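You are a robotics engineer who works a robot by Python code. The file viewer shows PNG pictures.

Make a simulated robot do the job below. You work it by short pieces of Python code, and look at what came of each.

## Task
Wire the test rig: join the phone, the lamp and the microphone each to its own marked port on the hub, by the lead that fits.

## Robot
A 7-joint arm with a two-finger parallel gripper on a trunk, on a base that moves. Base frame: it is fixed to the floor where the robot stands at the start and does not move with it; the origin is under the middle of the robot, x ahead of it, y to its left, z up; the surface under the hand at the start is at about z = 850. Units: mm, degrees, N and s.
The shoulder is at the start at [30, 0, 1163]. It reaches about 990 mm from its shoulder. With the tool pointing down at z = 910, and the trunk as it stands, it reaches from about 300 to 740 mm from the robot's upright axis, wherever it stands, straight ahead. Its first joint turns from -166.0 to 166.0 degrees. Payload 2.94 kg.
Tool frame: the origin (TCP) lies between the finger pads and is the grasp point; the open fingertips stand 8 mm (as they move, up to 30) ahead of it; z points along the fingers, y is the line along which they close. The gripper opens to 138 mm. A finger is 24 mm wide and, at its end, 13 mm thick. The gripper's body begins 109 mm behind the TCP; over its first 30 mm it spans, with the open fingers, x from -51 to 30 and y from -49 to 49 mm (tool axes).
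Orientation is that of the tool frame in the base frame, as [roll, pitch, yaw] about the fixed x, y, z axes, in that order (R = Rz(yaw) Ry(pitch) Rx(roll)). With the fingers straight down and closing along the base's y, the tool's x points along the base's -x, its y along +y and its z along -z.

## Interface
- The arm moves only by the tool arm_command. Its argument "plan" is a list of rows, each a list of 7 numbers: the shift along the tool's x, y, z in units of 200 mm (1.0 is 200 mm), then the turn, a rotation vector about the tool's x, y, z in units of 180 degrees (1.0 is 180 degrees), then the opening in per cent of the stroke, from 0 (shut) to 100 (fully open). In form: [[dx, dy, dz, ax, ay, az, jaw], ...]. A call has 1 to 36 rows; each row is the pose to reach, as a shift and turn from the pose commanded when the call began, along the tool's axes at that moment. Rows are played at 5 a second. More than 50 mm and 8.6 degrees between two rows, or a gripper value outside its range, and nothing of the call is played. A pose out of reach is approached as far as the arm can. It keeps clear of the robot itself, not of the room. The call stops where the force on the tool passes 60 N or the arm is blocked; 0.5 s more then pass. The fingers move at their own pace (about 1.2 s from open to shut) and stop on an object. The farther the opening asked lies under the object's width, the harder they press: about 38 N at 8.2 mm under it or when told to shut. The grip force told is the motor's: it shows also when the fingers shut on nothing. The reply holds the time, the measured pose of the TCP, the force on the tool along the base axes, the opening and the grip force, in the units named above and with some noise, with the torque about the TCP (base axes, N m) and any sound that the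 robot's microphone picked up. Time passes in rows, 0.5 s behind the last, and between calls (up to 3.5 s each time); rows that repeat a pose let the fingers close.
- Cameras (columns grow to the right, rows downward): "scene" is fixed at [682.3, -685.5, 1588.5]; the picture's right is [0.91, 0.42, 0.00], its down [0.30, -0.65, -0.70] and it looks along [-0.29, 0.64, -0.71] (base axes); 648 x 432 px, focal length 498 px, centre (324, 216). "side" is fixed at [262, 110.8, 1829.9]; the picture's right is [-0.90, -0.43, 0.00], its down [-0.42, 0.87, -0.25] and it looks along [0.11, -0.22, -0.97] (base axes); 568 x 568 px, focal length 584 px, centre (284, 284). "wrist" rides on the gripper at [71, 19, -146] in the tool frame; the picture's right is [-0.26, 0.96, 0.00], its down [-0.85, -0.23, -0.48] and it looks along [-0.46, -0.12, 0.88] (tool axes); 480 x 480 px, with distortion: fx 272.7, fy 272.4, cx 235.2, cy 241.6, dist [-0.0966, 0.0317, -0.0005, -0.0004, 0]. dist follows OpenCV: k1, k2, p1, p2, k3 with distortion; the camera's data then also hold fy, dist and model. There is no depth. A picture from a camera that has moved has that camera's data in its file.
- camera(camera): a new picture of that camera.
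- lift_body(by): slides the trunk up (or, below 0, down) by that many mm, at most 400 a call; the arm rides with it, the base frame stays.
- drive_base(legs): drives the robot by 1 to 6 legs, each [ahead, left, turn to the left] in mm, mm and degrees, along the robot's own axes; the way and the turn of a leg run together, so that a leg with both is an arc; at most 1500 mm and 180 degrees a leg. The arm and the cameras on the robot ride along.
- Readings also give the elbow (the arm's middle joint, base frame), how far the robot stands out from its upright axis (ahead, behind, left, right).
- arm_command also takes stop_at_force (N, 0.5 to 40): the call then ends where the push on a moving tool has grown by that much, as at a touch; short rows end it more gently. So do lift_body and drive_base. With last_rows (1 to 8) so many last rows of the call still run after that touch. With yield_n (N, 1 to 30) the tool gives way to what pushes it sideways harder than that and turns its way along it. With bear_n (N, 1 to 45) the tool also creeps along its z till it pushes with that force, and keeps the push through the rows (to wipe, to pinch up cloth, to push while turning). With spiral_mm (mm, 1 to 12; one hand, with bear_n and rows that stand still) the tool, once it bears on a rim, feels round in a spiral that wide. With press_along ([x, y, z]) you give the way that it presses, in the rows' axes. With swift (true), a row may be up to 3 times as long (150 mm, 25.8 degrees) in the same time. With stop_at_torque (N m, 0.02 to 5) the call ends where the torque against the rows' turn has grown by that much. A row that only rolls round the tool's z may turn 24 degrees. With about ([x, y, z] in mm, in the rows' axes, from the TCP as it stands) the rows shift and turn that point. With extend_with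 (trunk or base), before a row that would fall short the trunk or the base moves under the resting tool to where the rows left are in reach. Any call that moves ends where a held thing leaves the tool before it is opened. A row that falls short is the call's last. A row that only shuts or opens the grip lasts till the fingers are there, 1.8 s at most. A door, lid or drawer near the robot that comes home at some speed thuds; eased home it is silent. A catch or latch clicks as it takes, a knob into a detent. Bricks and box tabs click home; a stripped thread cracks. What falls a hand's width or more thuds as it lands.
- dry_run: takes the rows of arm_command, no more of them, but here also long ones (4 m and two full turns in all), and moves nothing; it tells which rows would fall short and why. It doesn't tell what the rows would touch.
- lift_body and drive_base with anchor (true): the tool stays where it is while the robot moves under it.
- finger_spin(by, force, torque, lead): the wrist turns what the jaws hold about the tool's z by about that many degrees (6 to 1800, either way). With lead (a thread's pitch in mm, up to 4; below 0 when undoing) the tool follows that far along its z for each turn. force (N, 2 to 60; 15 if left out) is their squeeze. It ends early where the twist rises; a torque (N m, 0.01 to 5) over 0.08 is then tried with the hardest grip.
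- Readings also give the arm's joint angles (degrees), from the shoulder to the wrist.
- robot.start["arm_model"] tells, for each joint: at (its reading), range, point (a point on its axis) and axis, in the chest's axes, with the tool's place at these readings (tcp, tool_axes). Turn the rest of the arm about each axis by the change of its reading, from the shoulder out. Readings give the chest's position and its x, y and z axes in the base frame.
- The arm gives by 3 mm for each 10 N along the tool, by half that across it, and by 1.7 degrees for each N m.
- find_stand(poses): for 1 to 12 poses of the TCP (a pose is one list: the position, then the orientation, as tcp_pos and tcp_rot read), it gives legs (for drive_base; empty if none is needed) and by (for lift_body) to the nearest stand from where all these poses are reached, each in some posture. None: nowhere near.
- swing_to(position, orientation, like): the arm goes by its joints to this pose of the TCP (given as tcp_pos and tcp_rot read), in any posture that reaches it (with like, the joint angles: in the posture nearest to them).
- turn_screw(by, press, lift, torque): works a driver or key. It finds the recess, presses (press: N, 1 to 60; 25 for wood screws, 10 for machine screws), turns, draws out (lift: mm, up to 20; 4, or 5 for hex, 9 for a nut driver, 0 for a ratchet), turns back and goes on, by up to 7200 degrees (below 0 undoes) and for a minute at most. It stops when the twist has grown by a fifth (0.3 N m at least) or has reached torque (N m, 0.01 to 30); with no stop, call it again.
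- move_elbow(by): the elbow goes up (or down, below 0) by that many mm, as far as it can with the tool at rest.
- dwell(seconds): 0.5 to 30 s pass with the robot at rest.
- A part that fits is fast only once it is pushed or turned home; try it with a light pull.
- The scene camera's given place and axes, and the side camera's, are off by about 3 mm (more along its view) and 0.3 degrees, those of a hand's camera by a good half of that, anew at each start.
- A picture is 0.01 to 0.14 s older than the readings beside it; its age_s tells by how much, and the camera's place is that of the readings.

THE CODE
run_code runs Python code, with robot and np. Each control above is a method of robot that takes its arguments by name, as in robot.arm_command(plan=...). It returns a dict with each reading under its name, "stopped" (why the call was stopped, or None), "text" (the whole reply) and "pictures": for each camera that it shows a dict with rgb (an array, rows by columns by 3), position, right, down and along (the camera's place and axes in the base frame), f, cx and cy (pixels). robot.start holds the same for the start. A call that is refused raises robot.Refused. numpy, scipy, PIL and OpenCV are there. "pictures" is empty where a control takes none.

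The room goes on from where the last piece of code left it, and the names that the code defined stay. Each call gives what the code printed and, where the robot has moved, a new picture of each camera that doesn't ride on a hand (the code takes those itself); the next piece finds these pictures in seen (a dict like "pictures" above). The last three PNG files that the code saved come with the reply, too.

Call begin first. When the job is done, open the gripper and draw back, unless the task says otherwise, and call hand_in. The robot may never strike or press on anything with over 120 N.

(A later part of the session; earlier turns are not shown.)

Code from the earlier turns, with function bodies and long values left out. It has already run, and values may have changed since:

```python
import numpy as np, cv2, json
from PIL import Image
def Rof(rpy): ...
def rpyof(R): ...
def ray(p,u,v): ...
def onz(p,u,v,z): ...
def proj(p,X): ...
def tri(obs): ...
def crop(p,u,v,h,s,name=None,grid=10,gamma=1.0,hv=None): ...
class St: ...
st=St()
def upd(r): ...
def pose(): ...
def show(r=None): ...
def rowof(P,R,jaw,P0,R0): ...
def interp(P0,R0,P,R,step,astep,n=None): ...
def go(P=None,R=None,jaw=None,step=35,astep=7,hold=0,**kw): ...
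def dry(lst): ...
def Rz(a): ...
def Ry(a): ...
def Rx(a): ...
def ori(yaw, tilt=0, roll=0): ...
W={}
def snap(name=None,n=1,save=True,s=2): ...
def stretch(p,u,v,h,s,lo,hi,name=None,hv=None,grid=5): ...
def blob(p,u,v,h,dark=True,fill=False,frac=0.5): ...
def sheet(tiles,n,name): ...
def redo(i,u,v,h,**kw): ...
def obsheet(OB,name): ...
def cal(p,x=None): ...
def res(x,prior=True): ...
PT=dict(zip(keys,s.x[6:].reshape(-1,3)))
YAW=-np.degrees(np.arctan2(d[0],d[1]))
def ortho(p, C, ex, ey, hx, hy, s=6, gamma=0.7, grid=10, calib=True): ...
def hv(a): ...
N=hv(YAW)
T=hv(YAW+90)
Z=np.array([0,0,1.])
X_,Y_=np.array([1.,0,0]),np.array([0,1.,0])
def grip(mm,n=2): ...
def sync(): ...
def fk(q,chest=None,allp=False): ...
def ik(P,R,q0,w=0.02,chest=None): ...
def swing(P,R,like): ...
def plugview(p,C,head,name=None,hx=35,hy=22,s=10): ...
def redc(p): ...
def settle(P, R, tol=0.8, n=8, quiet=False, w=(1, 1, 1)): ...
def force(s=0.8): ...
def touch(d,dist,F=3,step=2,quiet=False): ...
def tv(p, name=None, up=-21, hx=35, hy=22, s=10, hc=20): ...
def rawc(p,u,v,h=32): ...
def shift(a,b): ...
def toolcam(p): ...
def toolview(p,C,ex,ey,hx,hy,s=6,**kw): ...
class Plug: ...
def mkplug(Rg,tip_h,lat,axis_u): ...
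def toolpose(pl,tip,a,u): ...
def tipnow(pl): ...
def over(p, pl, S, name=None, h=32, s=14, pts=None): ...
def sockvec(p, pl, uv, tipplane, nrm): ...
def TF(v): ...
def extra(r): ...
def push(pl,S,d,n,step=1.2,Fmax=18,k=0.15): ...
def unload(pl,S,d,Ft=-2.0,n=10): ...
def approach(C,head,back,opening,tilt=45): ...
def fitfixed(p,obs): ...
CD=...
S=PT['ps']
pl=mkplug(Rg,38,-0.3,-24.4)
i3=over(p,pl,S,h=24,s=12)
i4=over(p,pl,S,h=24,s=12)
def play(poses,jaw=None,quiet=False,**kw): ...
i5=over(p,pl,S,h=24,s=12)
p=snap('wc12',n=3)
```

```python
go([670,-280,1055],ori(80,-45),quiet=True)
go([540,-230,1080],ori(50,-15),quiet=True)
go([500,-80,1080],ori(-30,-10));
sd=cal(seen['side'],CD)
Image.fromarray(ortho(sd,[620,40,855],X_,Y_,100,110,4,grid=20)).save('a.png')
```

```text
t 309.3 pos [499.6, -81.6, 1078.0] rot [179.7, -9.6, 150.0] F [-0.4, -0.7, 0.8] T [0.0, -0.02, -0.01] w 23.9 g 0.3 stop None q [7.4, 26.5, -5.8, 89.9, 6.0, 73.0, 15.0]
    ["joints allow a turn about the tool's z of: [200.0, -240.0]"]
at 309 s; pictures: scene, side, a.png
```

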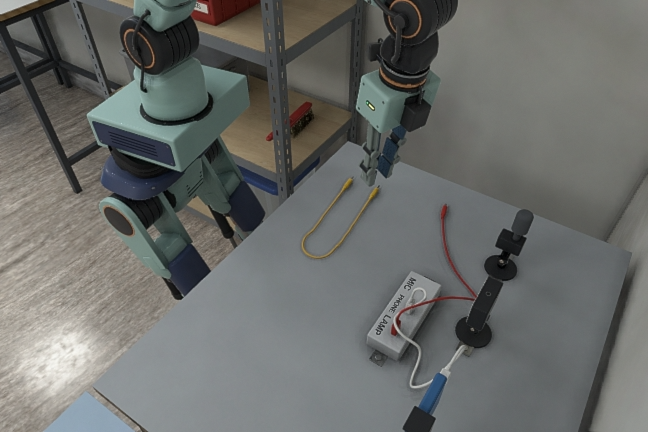

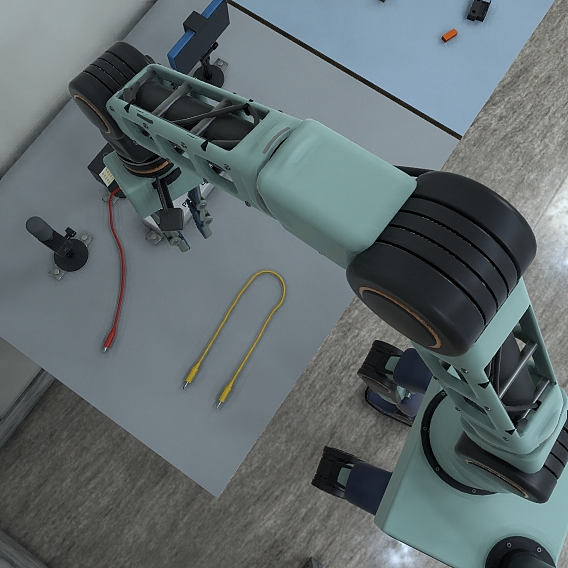

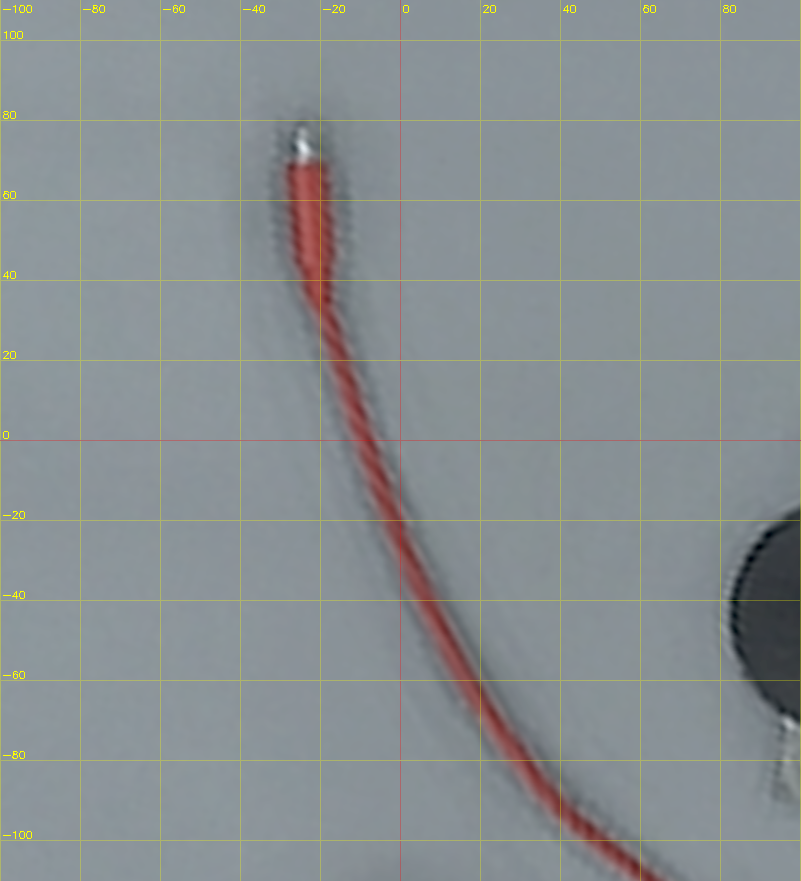

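```python
go([560,40,1030],ori(-86,-35),quiet=True)
go([599,78,950],ori(-86,-45),quiet=True)
go([599,78,912],ori(-86,-45),hold=2)
p=snap('rb1',n=3,save=False)
plugview(p,[597.8,96.5,855],94,'a.png')
```

```text
t 313.5 pos [597.8, 75.8, 910.6] rot [-180.0, -45.2, 94.0] F [-0.4, -0.6, -0.6] T [-0.01, -0.02, 0.01] w 23.9 g 0.0 stop None q [11.7, 57.6, 0.6, 77.5, 46.9, 68.2, 47.3]
    ['mean force: [-0.13, -0.44, -0.48]', "joints allow a turn about the tool's z of: [130.0, -280.0]"]
at 313 s; pictures: scene, side, a.png
```

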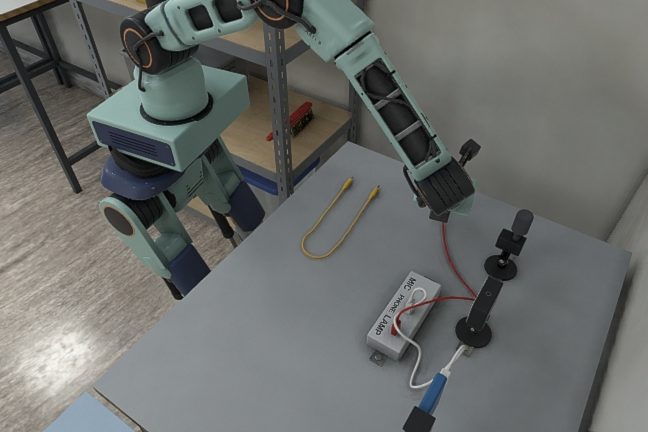

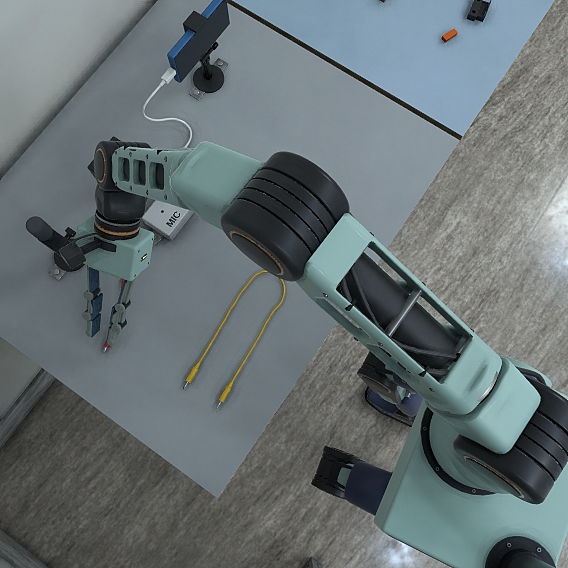

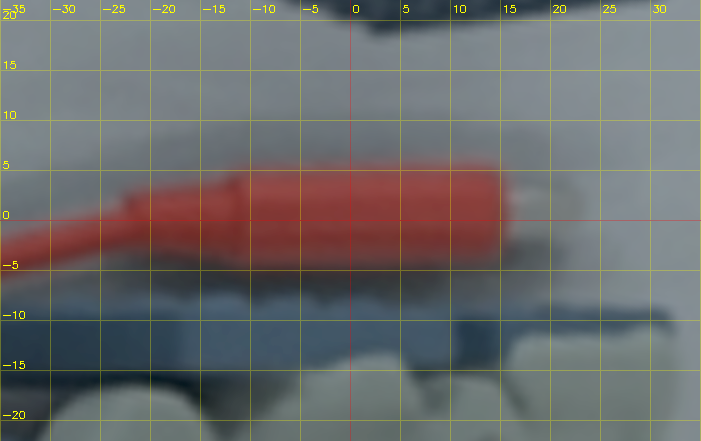

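```python
C=np.array([597.8,96.5,0])+hv(94)*1+hv(184)*0.7
approach(C,94.3,18,20)
p=snap('rb2',n=3,save=False)
Image.fromarray(tv(p,up=-24)).save('a.png')
```

```text
t 316.2 pos [599.0, 78.9, 885.8] rot [179.8, -44.8, 94.5] F [0.4, 0.2, -0.7] T [-0.01, -0.01, 0.01] w 20.0 g 0.1 stop None q [11.4, 60.4, 0.9, 76.6, 47.0, 66.4, 45.8]
    ["joints allow a turn about the tool's z of: [130.0, -280.0]"]
touch [598.2, 78.8, 878.5] [0.7, -0.5, 1.3] []
at 318 s; pictures: scene, side, a.png
```

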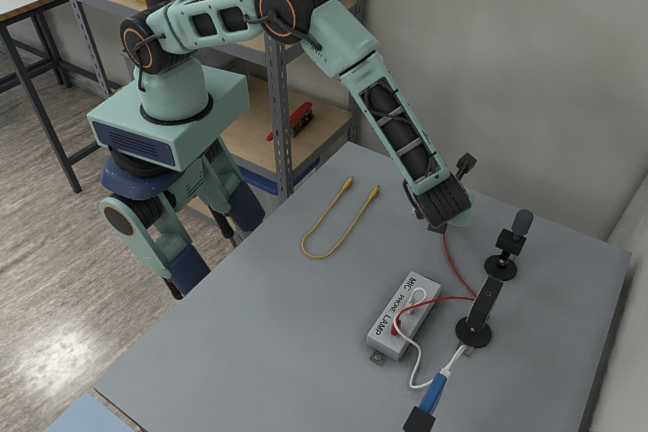

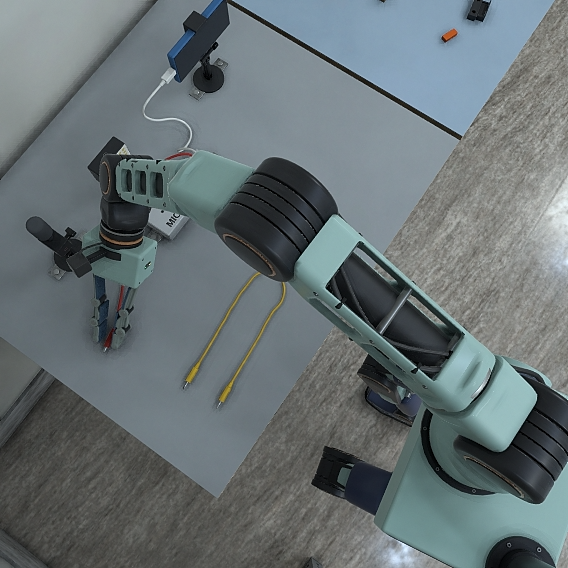

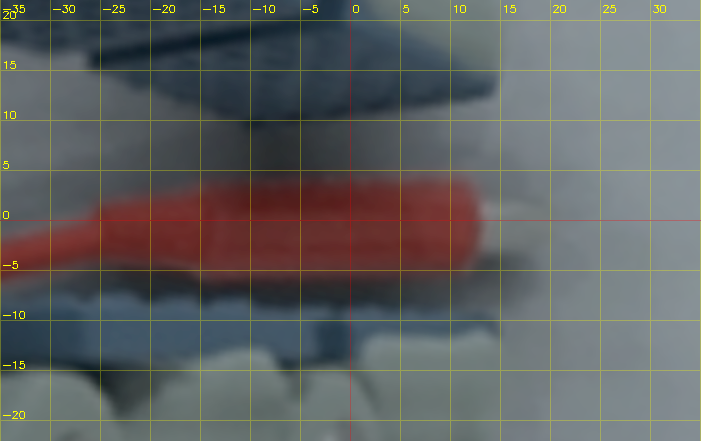

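```python
grip(12);grip(0,3);show()
p=snap('rb3',n=3,save=False);Pg,Rg=pose()
go(st.P+[0,-8,25],step=8,hold=1,quiet=True)
q=snap('rb4',n=3,save=False)
go([605,20,960],ori(-70,-20),step=20,astep=5,quiet=True)
go([620,-60,1020],ori(-40,15),step=20,astep=5,quiet=True)
go([650,-120,1045],ori(YAW,45),step=20,astep=5,hold=2)
r_=snap('rb5',n=3)
sheet([tv(p,up=-24),tv(q,up=-24),tv(r_,up=-24)],1,'a.png')
```

```text
t 319.8 pos [598.1, 78.7, 878.4] rot [179.8, -44.8, 94.5] F [-1.0, 0.3, 0.5] T [0.02, -0.02, 0.02] w 10.0 g 37.6 stop None q [11.5, 61.2, 1.0, 76.4, 47.0, 66.1, 45.5]
    ['mean force: [-0.15, 0.13, 0.06]', "joints allow a turn about the tool's z of: [130.0, -270.0]"]
t 327.5 pos [650.5, -119.3, 1047.4] rot [-179.9, 45.3, 171.0] F [0.2, -0.5, 0.5] T [0.02, -0.02, -0.01] w 10.0 g 37.6 stop None q [14.2, 24.4, 3.2, 113.9, -8.8, -3.6, 6.2]
    ['mean force: [0.46, 0.26, -0.08]', "joints allow a turn about the tool's z of: [310.0, -310.0]"]
at 328 s; pictures: scene, side, rb5.png, a.png
```

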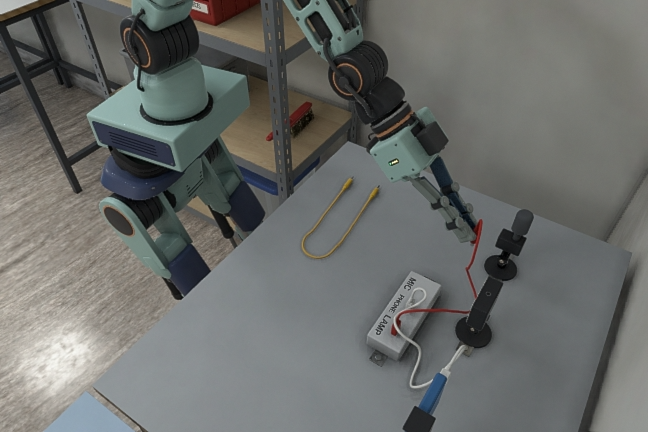

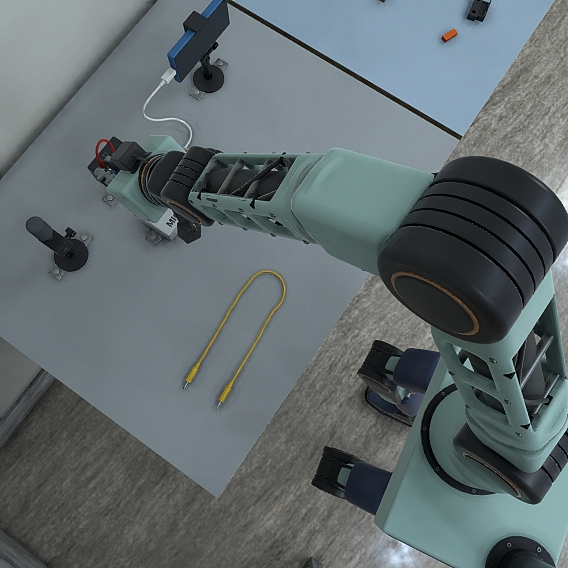

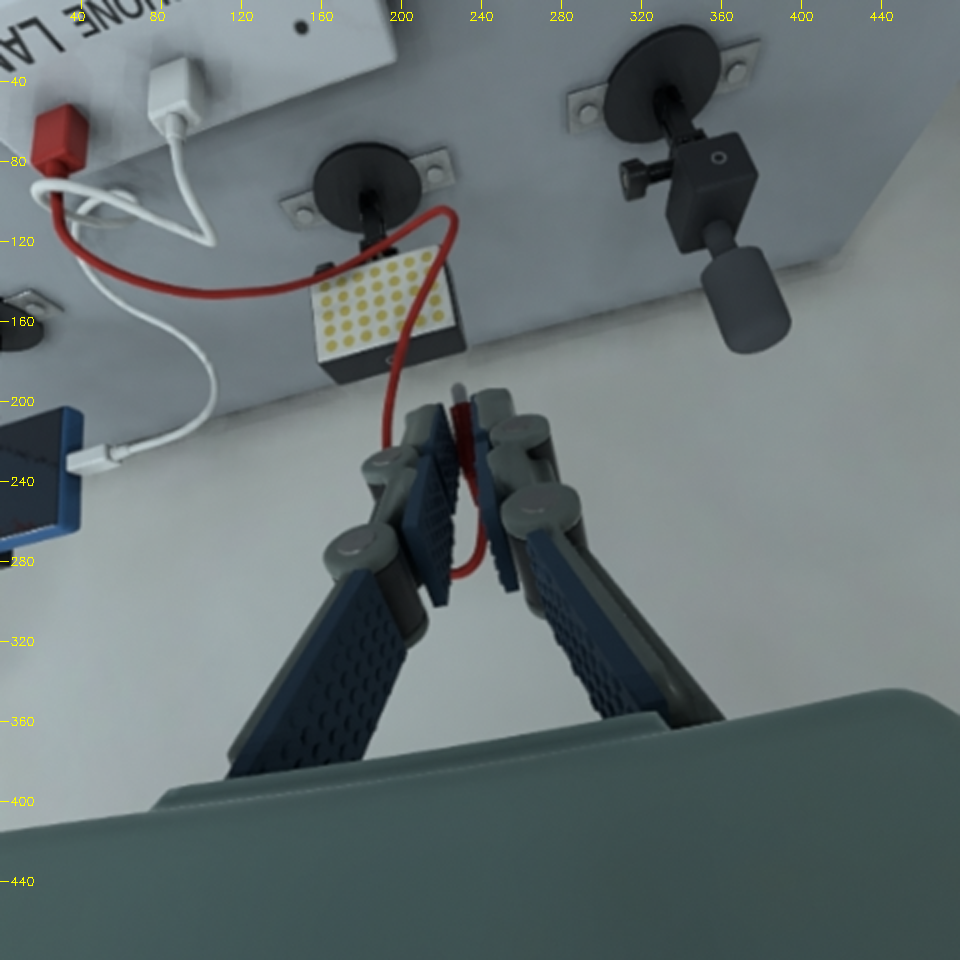

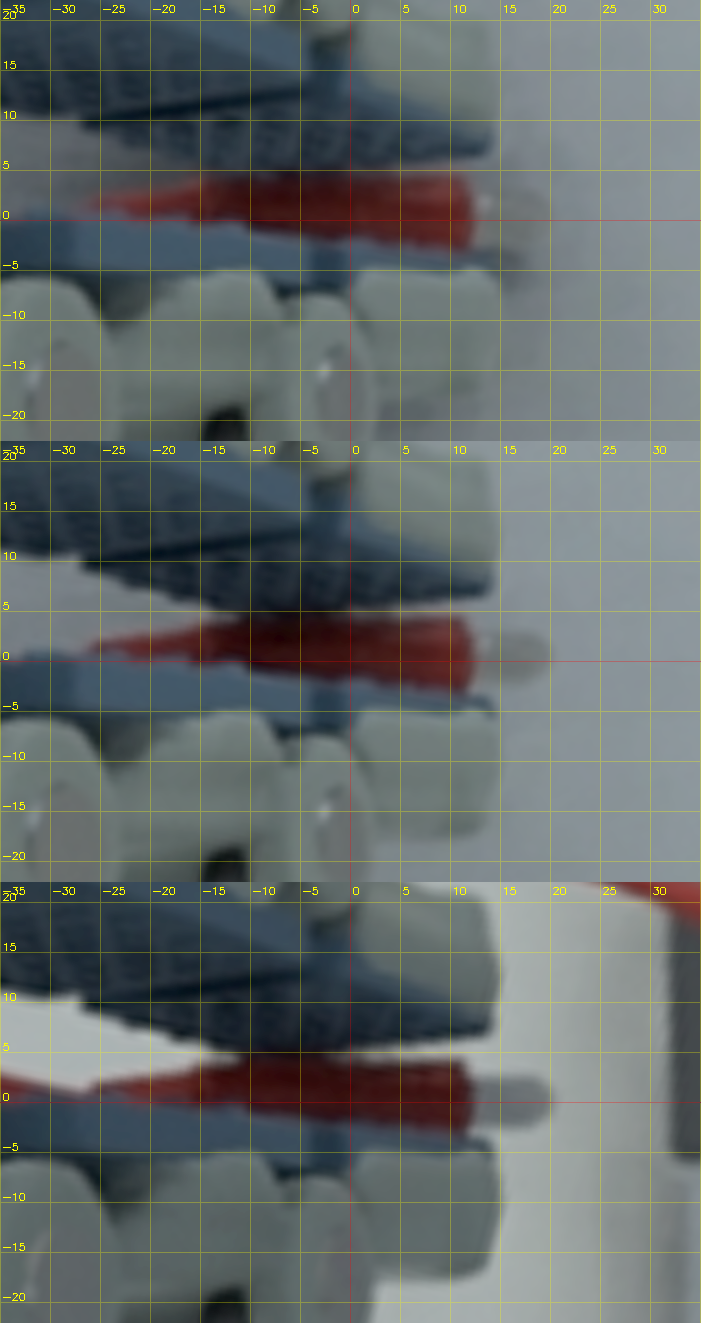

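```python
pl=mkplug(Rg,40.3,0,-24);S=PT['ls']
P,R=toolpose(pl,S+Z*35,-Z,-N);print(P)
go(P,R,step=10,hold=2)
p=snap('rb6',n=3)
crop(robot.camera(camera='scene')['pictures']['scene'],460,290,80,6,'a.png',20,.7)
```

```text
[ 694.25 -160.5  1036.15]
t 329.6 pos [693.0, -159.7, 1038.5] rot [-179.9, 45.3, 171.0] F [0.4, 0.2, -0.3] T [0.02, -0.01, -0.01] w 10.0 g 37.5 stop None q [23.1, 31.9, 10.0, 103.4, -12.0, 0.0, 4.4]
    ['mean force: [0.22, -0.14, -0.26]', "joints allow a turn about the tool's z of: [340.0, -320.0]"]
at 330 s; pictures: scene, side, rb6.png, a.png
```

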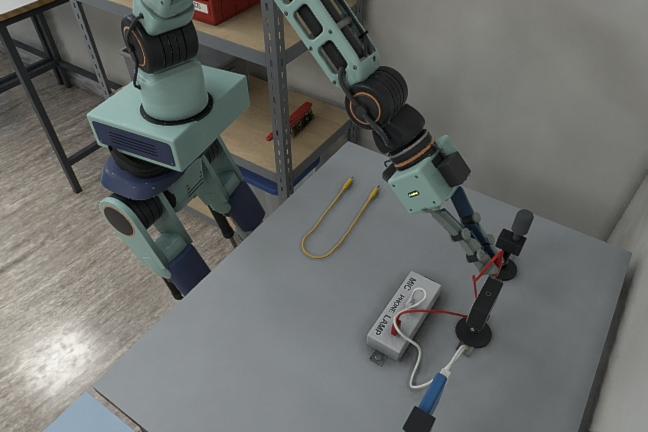

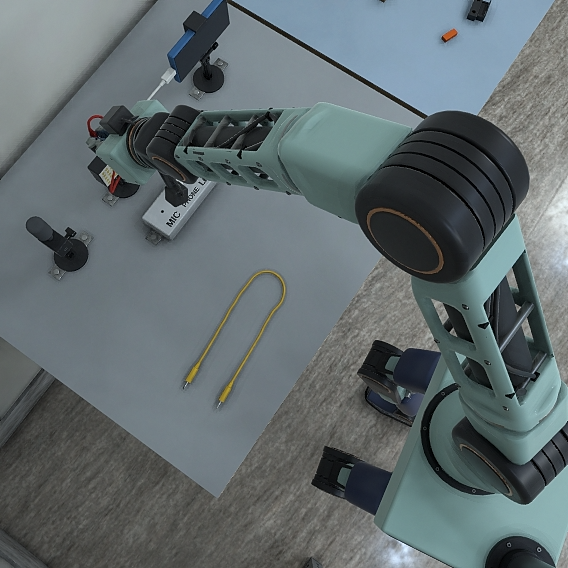

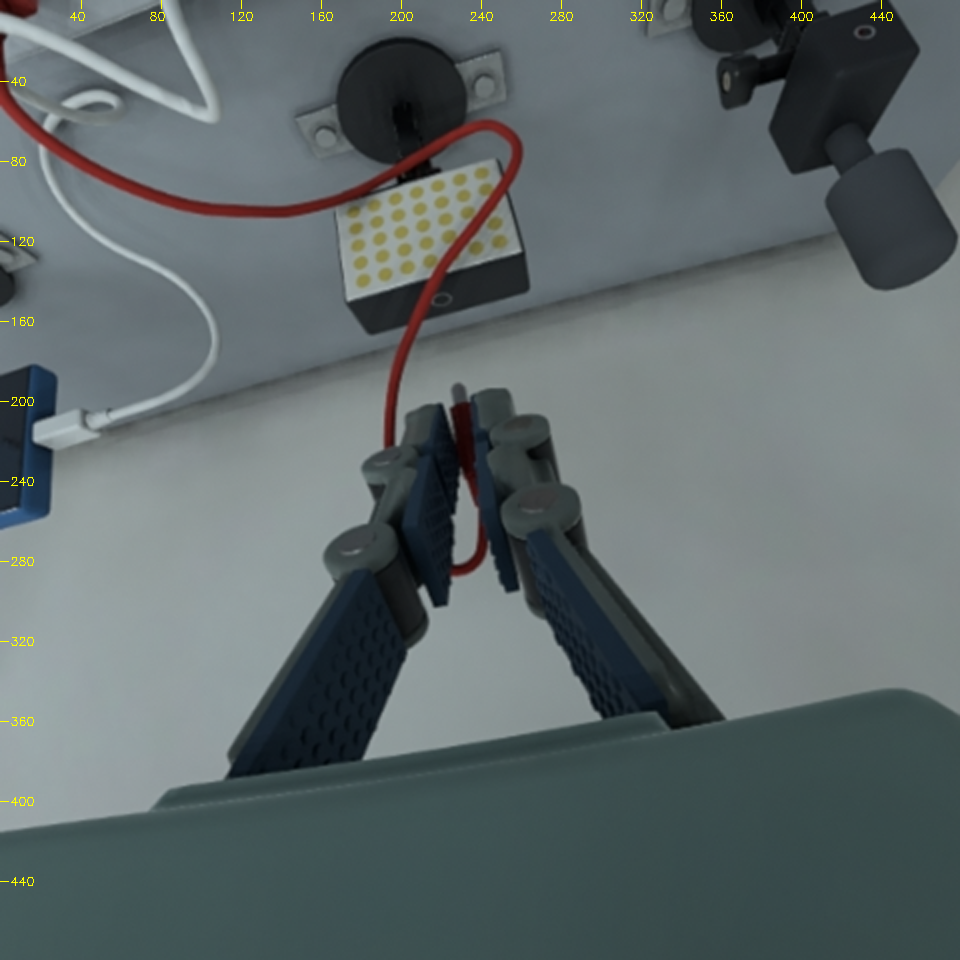

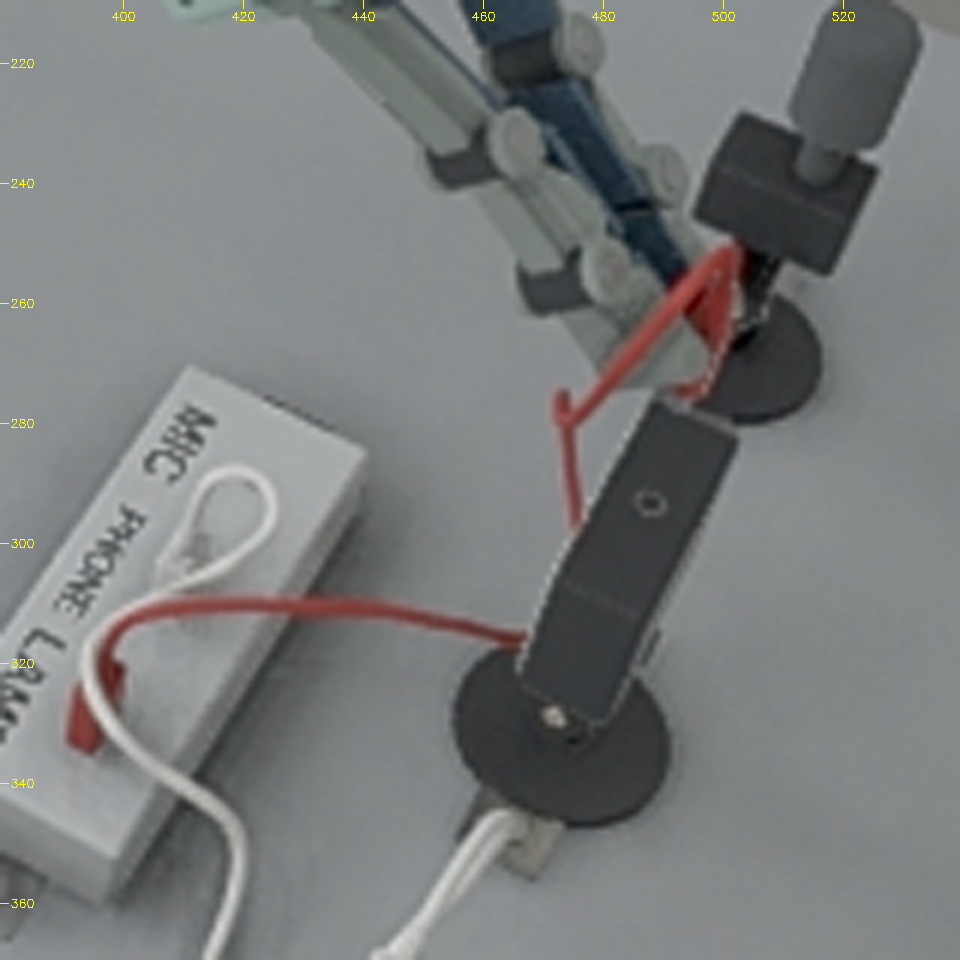

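```python
P,R=toolpose(pl,S+Z*7,-Z,-N)
go(P+Z*8,R,step=6,quiet=True)
settle(P,R,tol=1.5)
p=snap('rb7',n=4);over(p,pl,S,'a.png',h=24,s=20)
print(TF(tipnow(pl)-S),force())
crop(robot.camera(camera='scene')['pictures']['scene'],480,285,45,10,'b.png',10,.7)
```

```text
t 332.5 pos [692.9, -160.2, 1007.9] rot [-180.0, 45.3, 171.4] F [0.8, 0.3, -0.3] T [0.0, -0.01, 0.0] w 10.0 g 37.4 stop None q [22.3, 35.1, 8.9, 103.9, -12.2, -3.7, 4.1]
    ["joints allow a turn about the tool's z of: [320.0, -310.0]"]
[-1.31  0.22  6.79] [-0.21 -0.04 -0.1 ]
at 333 s; pictures: scene, side, rb7.png, a.png, b.png
```

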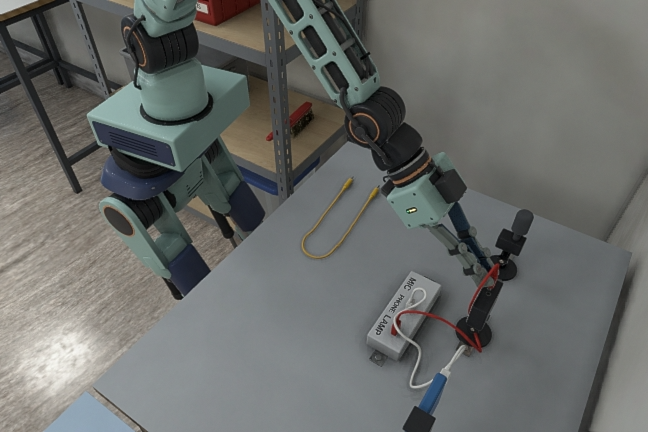

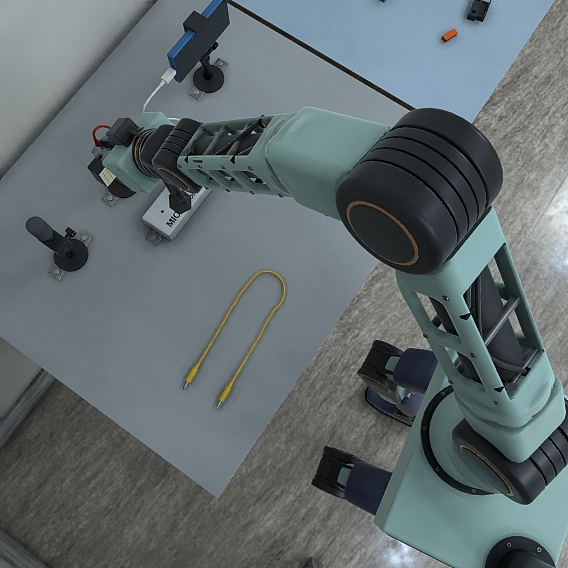

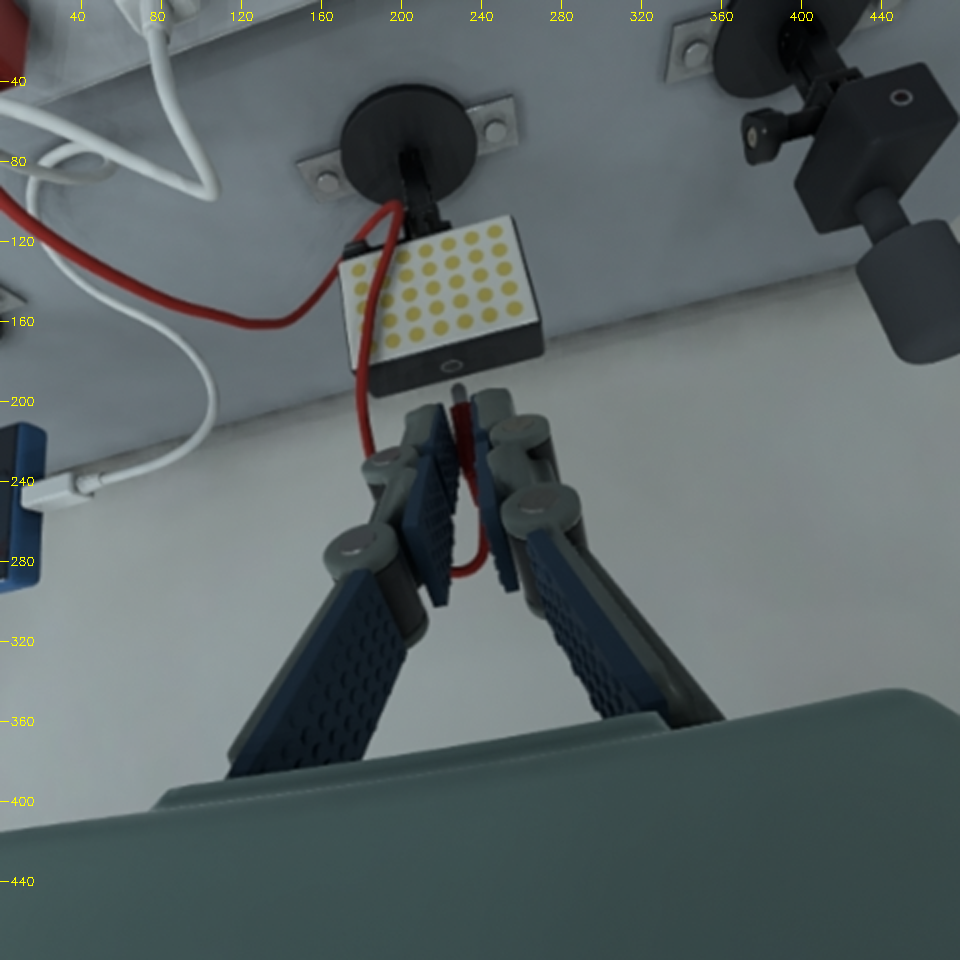

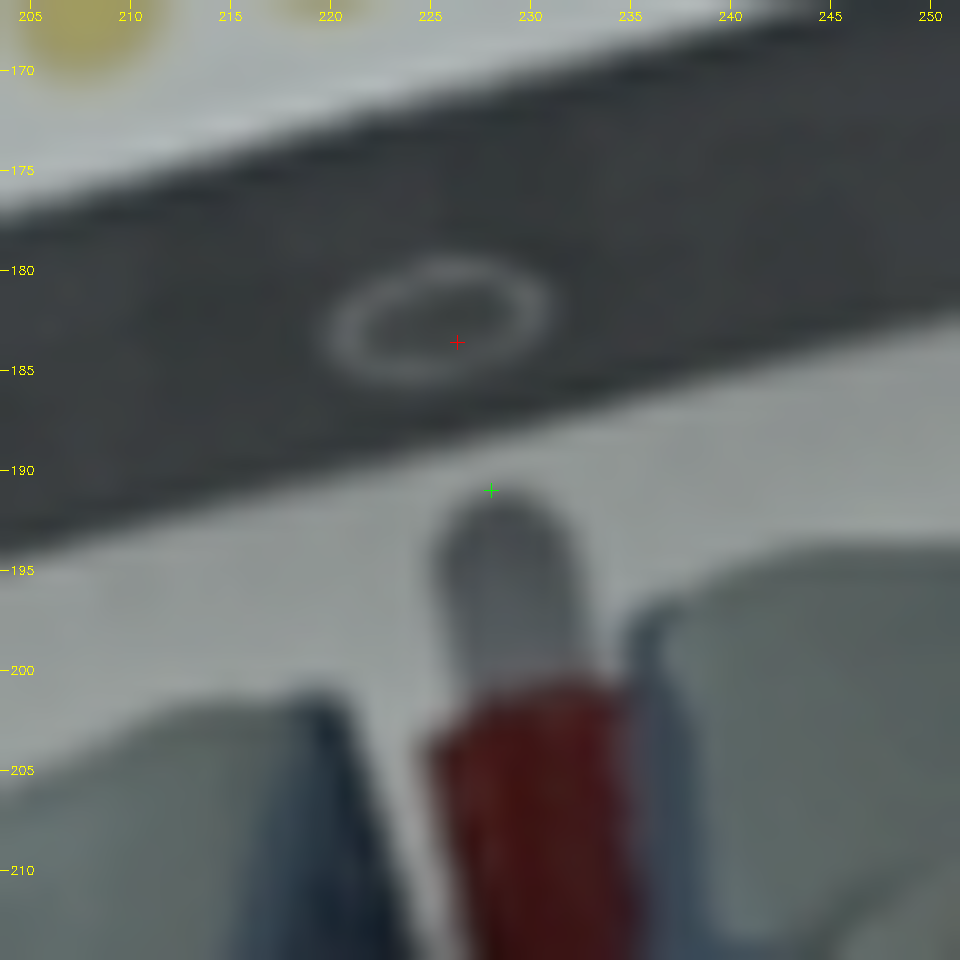

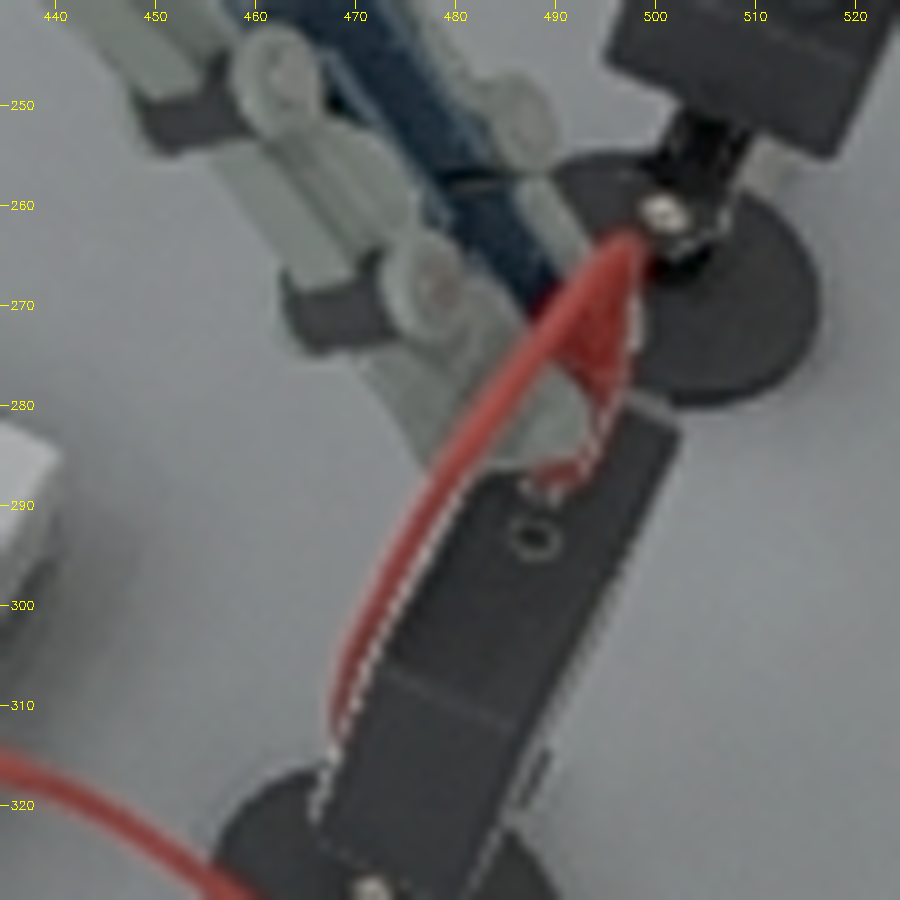

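```python
for g in (6,7,8): print(g,TF(sockvec(p,pl,(225.4,182.5),g,Z)))
v=sockvec(p,pl,(225.4,182.5),7.5,Z)
go(st.P+T*(v@T)*.8-Z*3,hold=1,quiet=True)
p=snap('rb8',n=3,save=False);i1=over(p,pl,S,h=24,s=12);print(TF(tipnow(pl)-S))
touch(-Z,12,2.5,step=1.5)
print(TF(force()),TF(tipnow(pl)-S))
p=snap('rb9',n=3,save=False);i2=over(p,pl,S,h=24,s=12)
sheet([i1,i2],2,'a.png')
```

```text
6 [-2.24 -0.45 -6.  ]
7 [-0.47 -0.65 -7.  ]
8 [ 1.3  -0.86 -8.  ]
[-1.19  2.06  2.69]
touch [693.5, -160.8, 997.6] [0.1, -0.7, 0.4] []
[-0.95 -0.18  0.56] [-0.61 -0.29 -3.55]
at 337 s; pictures: scene, side, a.png
```

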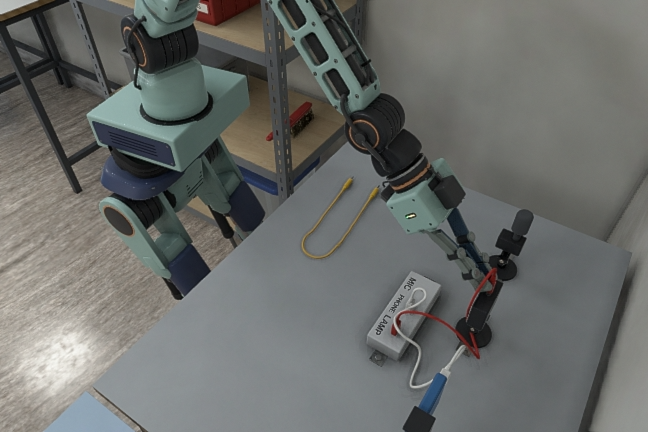

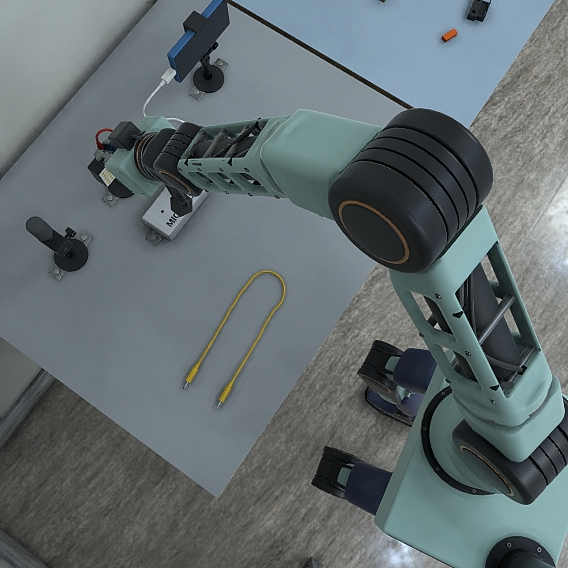

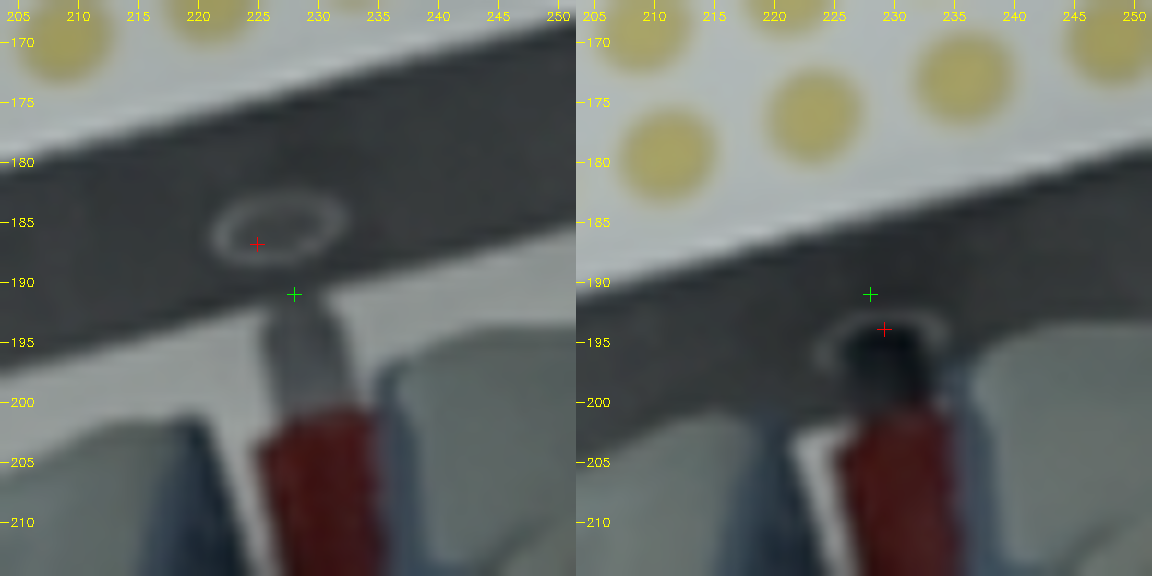

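```python
push(pl,S,-Z,14,step=1.1,Fmax=13)
p=snap('rb10',n=3,save=False);i3=over(p,pl,S,h=24,s=12)
sheet([i2,i3],2,'a.png')
```

```text
depth 3.5 off [-0.54 -0.4  -3.51] F [-2.51 -0.87  1.43] w 10.0 []
depth 4.6 off [-0.37 -0.52 -4.63] F [-1.28 -0.32  3.05] w 10.0 []
depth 4.7 off [-0.23 -0.48 -4.74] F [-1.62 -0.73  3.67] w 10.0 []
depth 5.5 off [-1.61  0.94 -5.5 ] F [-0.95 -1.26  4.64] w 10.0 []
depth 6.1 off [-0.86 -1.2  -6.1 ] F [-2.26 -0.71  6.16] w 10.0 []
depth 6.1 off [-0.8  -1.43 -6.11] F [-0.69 -0.03  6.02] w 10.0 []
depth 6.5 off [-0.73 -1.35 -6.47] F [-1.1   0.38  7.19] w 10.0 []
depth 6.1 off [-0.92 -0.32 -6.07] F [-0.32 -0.45  7.75] w 10.0 []
depth 6.3 off [-0.86 -0.23 -6.32] F [-0.43 -1.17  8.37] w 10.0 []
depth 6.9 off [ 0.22  1.44 -6.89] F [ 0.31 -0.46  9.31] w 10.0 []
depth 7.4 off [ 0.19  1.55 -7.35] F [ 0.82 -0.28 10.39] w 10.0 []
    ['heard: snap']
depth 9.8 off [ 0.41  0.08 -9.82] F [-0.97 -1.71  7.85] w 10.0 ['heard: snap']
depth 11.3 off [  0.8   -0.47 -11.32] F [-0.09 -1.55  7.73] w 10.0 []
depth 11.4 off [  0.84  -0.45 -11.44] F [-0.82 -1.69 10.09] w 10.0 []
at 352 s; pictures: scene, side, a.png
```

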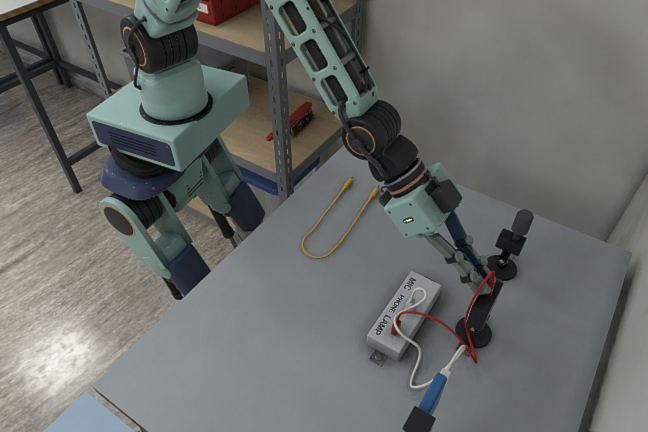

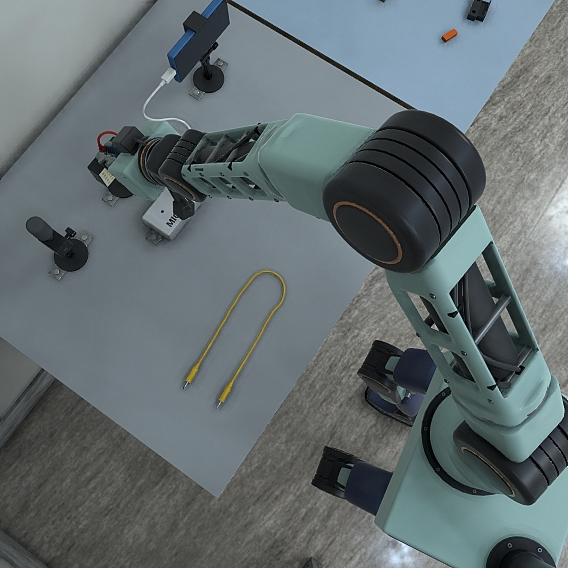

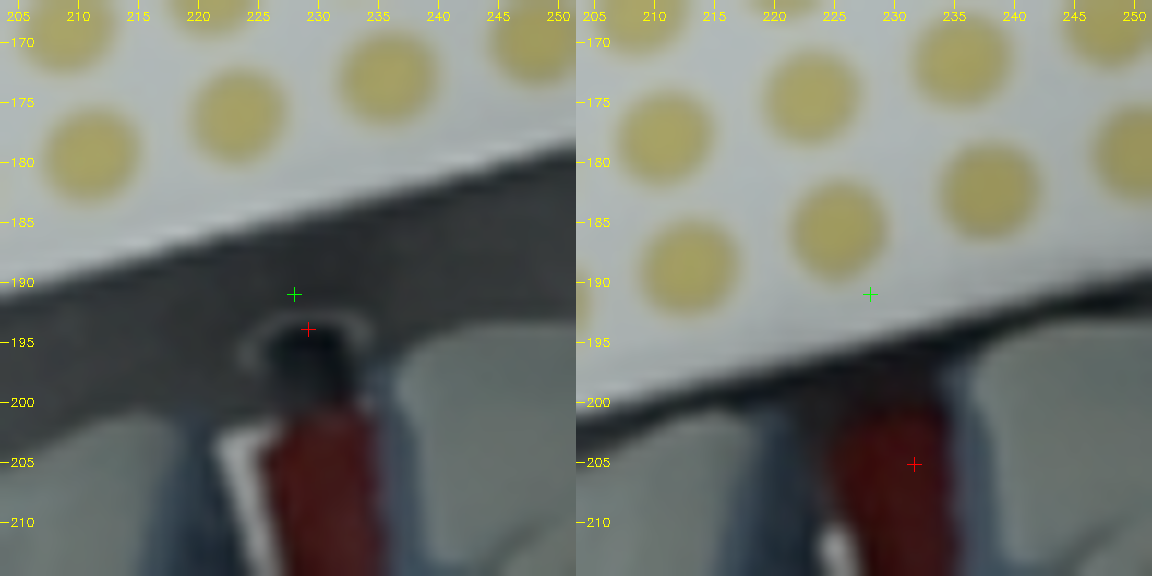

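```python
push(pl,S,-Z,3,step=.9,Fmax=12.5)
unload(pl,S,-Z,n=12)
grip(19);show()
go(st.P-st.R[:,2]*15,step=5,quiet=True)
go(st.P-st.R[:,2]*35,step=12,hold=1)
p=snap('rb11',n=3)
crop(p,240,225,60,8,'a.png',10,.7)
```

```text
depth 11.5 off [  0.88  -0.39 -11.45] F [-1.3  -1.41 11.7 ] w 10.0 []
depth 11.5 off [  0.99  -0.39 -11.45] F [-2.05 -0.26 12.27] w 10.0 []
depth 11.5 off [  0.98  -0.42 -11.51] F [-0.6   0.73 13.04] w 10.0 []
  back: depth 11.5 F [ 0.16  1.08 10.53] []
  back: depth 11.5 F [-1.07  0.13  7.59] []
  back: depth 11.5 F [0.88 0.89 6.01] []
  back: depth 11.6 F [ 2.1  -0.03  4.3 ] []
  back: depth 11.5 F [2.43 0.71 2.01] []
  back: depth 11.5 F [2.32 0.53 2.42] []
  back: depth 11.5 F [2.42 0.83 0.54] []
  back: depth 11.5 F [2.31 0.55 0.23] []
  back: depth 11.5 F [0.38 0.67 0.42] []
  back: depth 11.6 F [ 0.41  0.2  -1.89] []
t 367.1 pos [693.2, -161.3, 990.6] rot [-179.9, 45.2, 171.4] F [-0.1, -0.8, -0.1] T [0.01, 0.0, 0.01] w 18.9 g 0.4 stop None q [21.9, 36.9, 8.1, 104.0, -12.1, -5.6, 3.8]
    ['mean force: [-0.07, 0.05, -0.88]', "joints allow a turn about the tool's z of: [320.0, -310.0]"]
t 369.2 pos [658.3, -156.5, 1024.9] rot [-179.9, 45.2, 171.5] F [0.4, 0.5, 0.2] T [-0.03, 0.02, -0.01] w 18.9 g 0.2 stop None q [24.7, 29.1, 10.6, 111.1, -12.6, -4.7, 4.1]
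    ["joints allow a turn about the tool's z of: [310.0, -300.0]"]
at 369 s; pictures: scene, side, rb11.png, a.png
```

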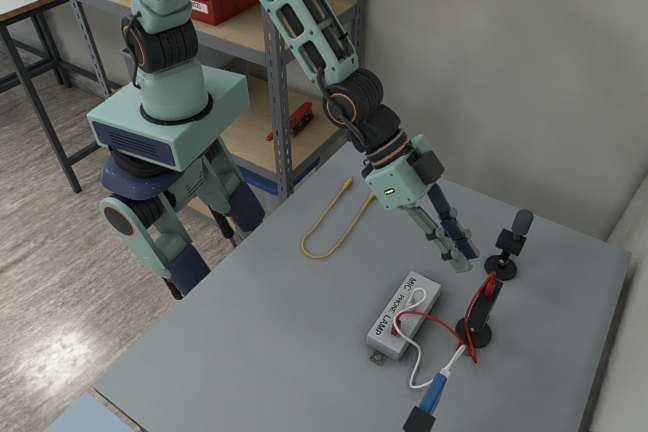

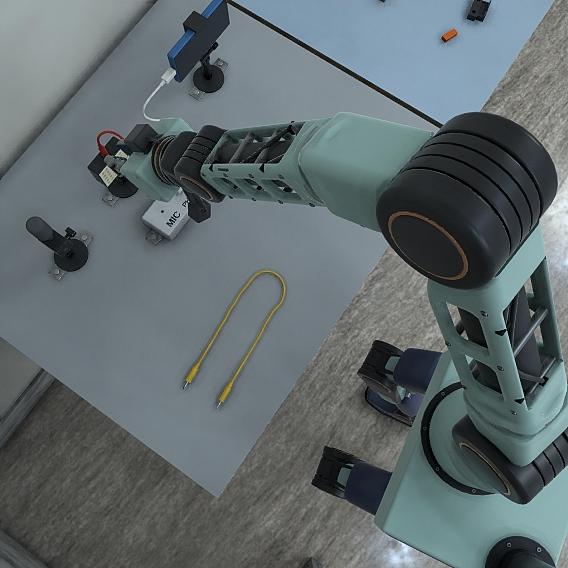

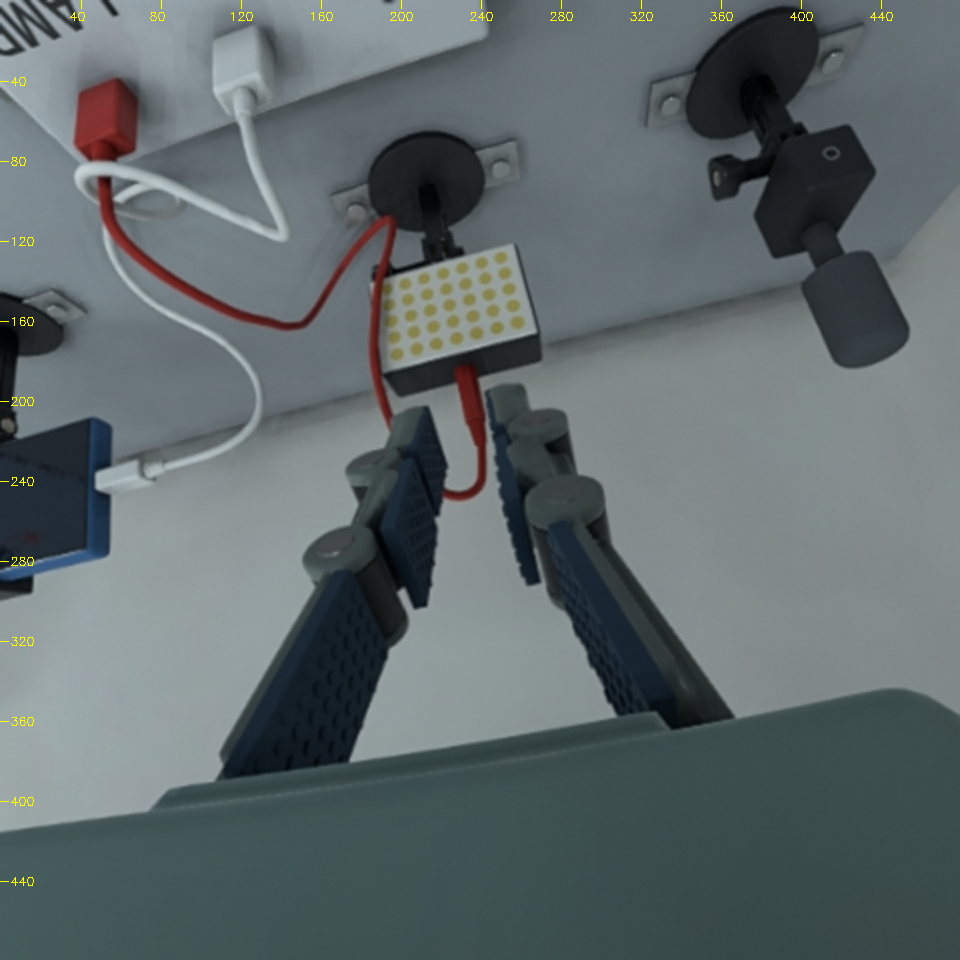

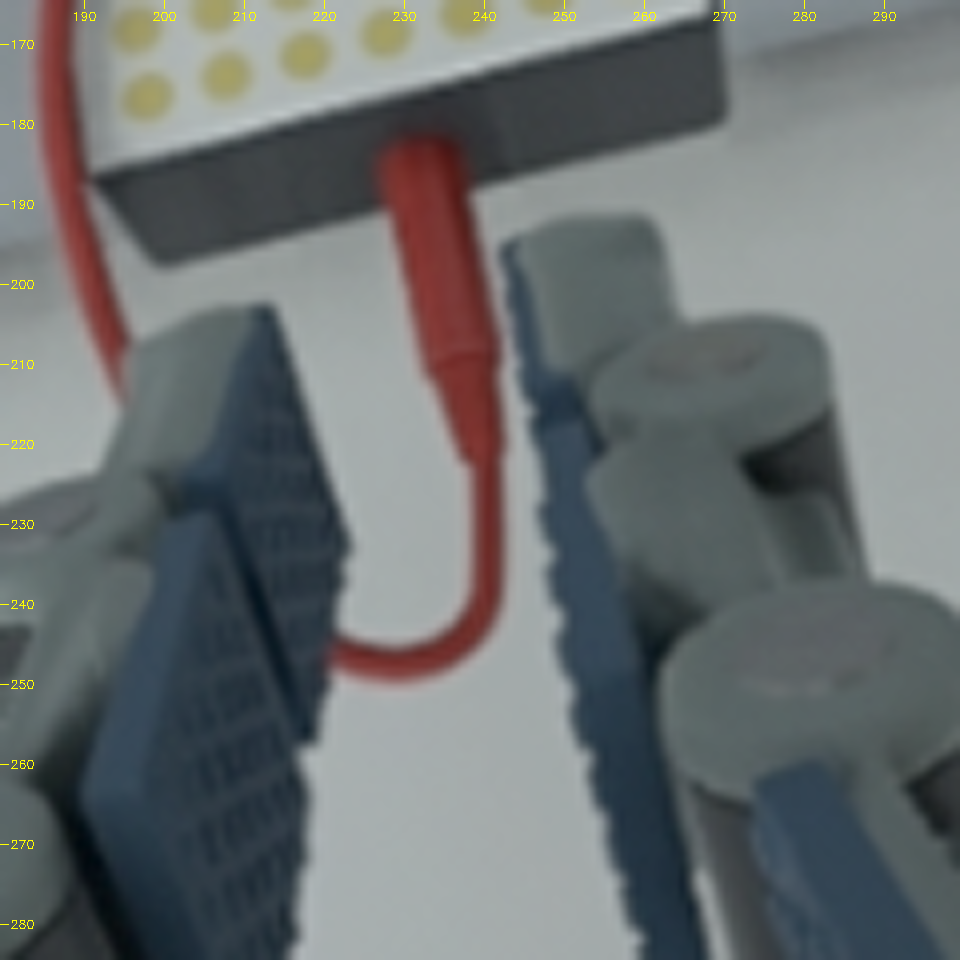

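```python
go([600,-120,1070],ori(YAW,35),quiet=True)
go([520,-40,1060],ori(-50,0),quiet=True);show()
go([450,50,1000],ori(-93.5,-40),quiet=True)
go([443.5,69,912],ori(-93.5,-45),hold=2)
p=snap('ya1',n=3,save=False)
sheet([plugview(W[w],[444.6,87.6,855],86.5) for w in ('y1','ya1')],1,'a.png')
```

```text
t 372.2 pos [520.7, -38.5, 1060.4] rot [-179.8, 0.1, 130.0] F [0.0, -0.4, -0.3] T [-0.02, 0.01, 0.0] w 18.9 g 0.0 stop None q [8.0, 23.3, 4.5, 97.3, -2.2, 59.6, 47.4]
    ["joints allow a turn about the tool's z of: [170.0, -260.0]"]
t 375.6 pos [442.3, 70.0, 909.7] rot [-179.9, -44.9, 86.5] F [0.3, -1.0, -0.8] T [0.02, 0.0, 0.0] w 18.9 g 0.1 stop None q [29.0, 41.5, 14.1, 118.2, 50.2, 46.4, 32.5]
    ['mean force: [0.02, 0.21, -1.06]', "joints allow a turn about the tool's z of: [150.0, -300.0]"]
at 376 s; pictures: scene, side, a.png
```

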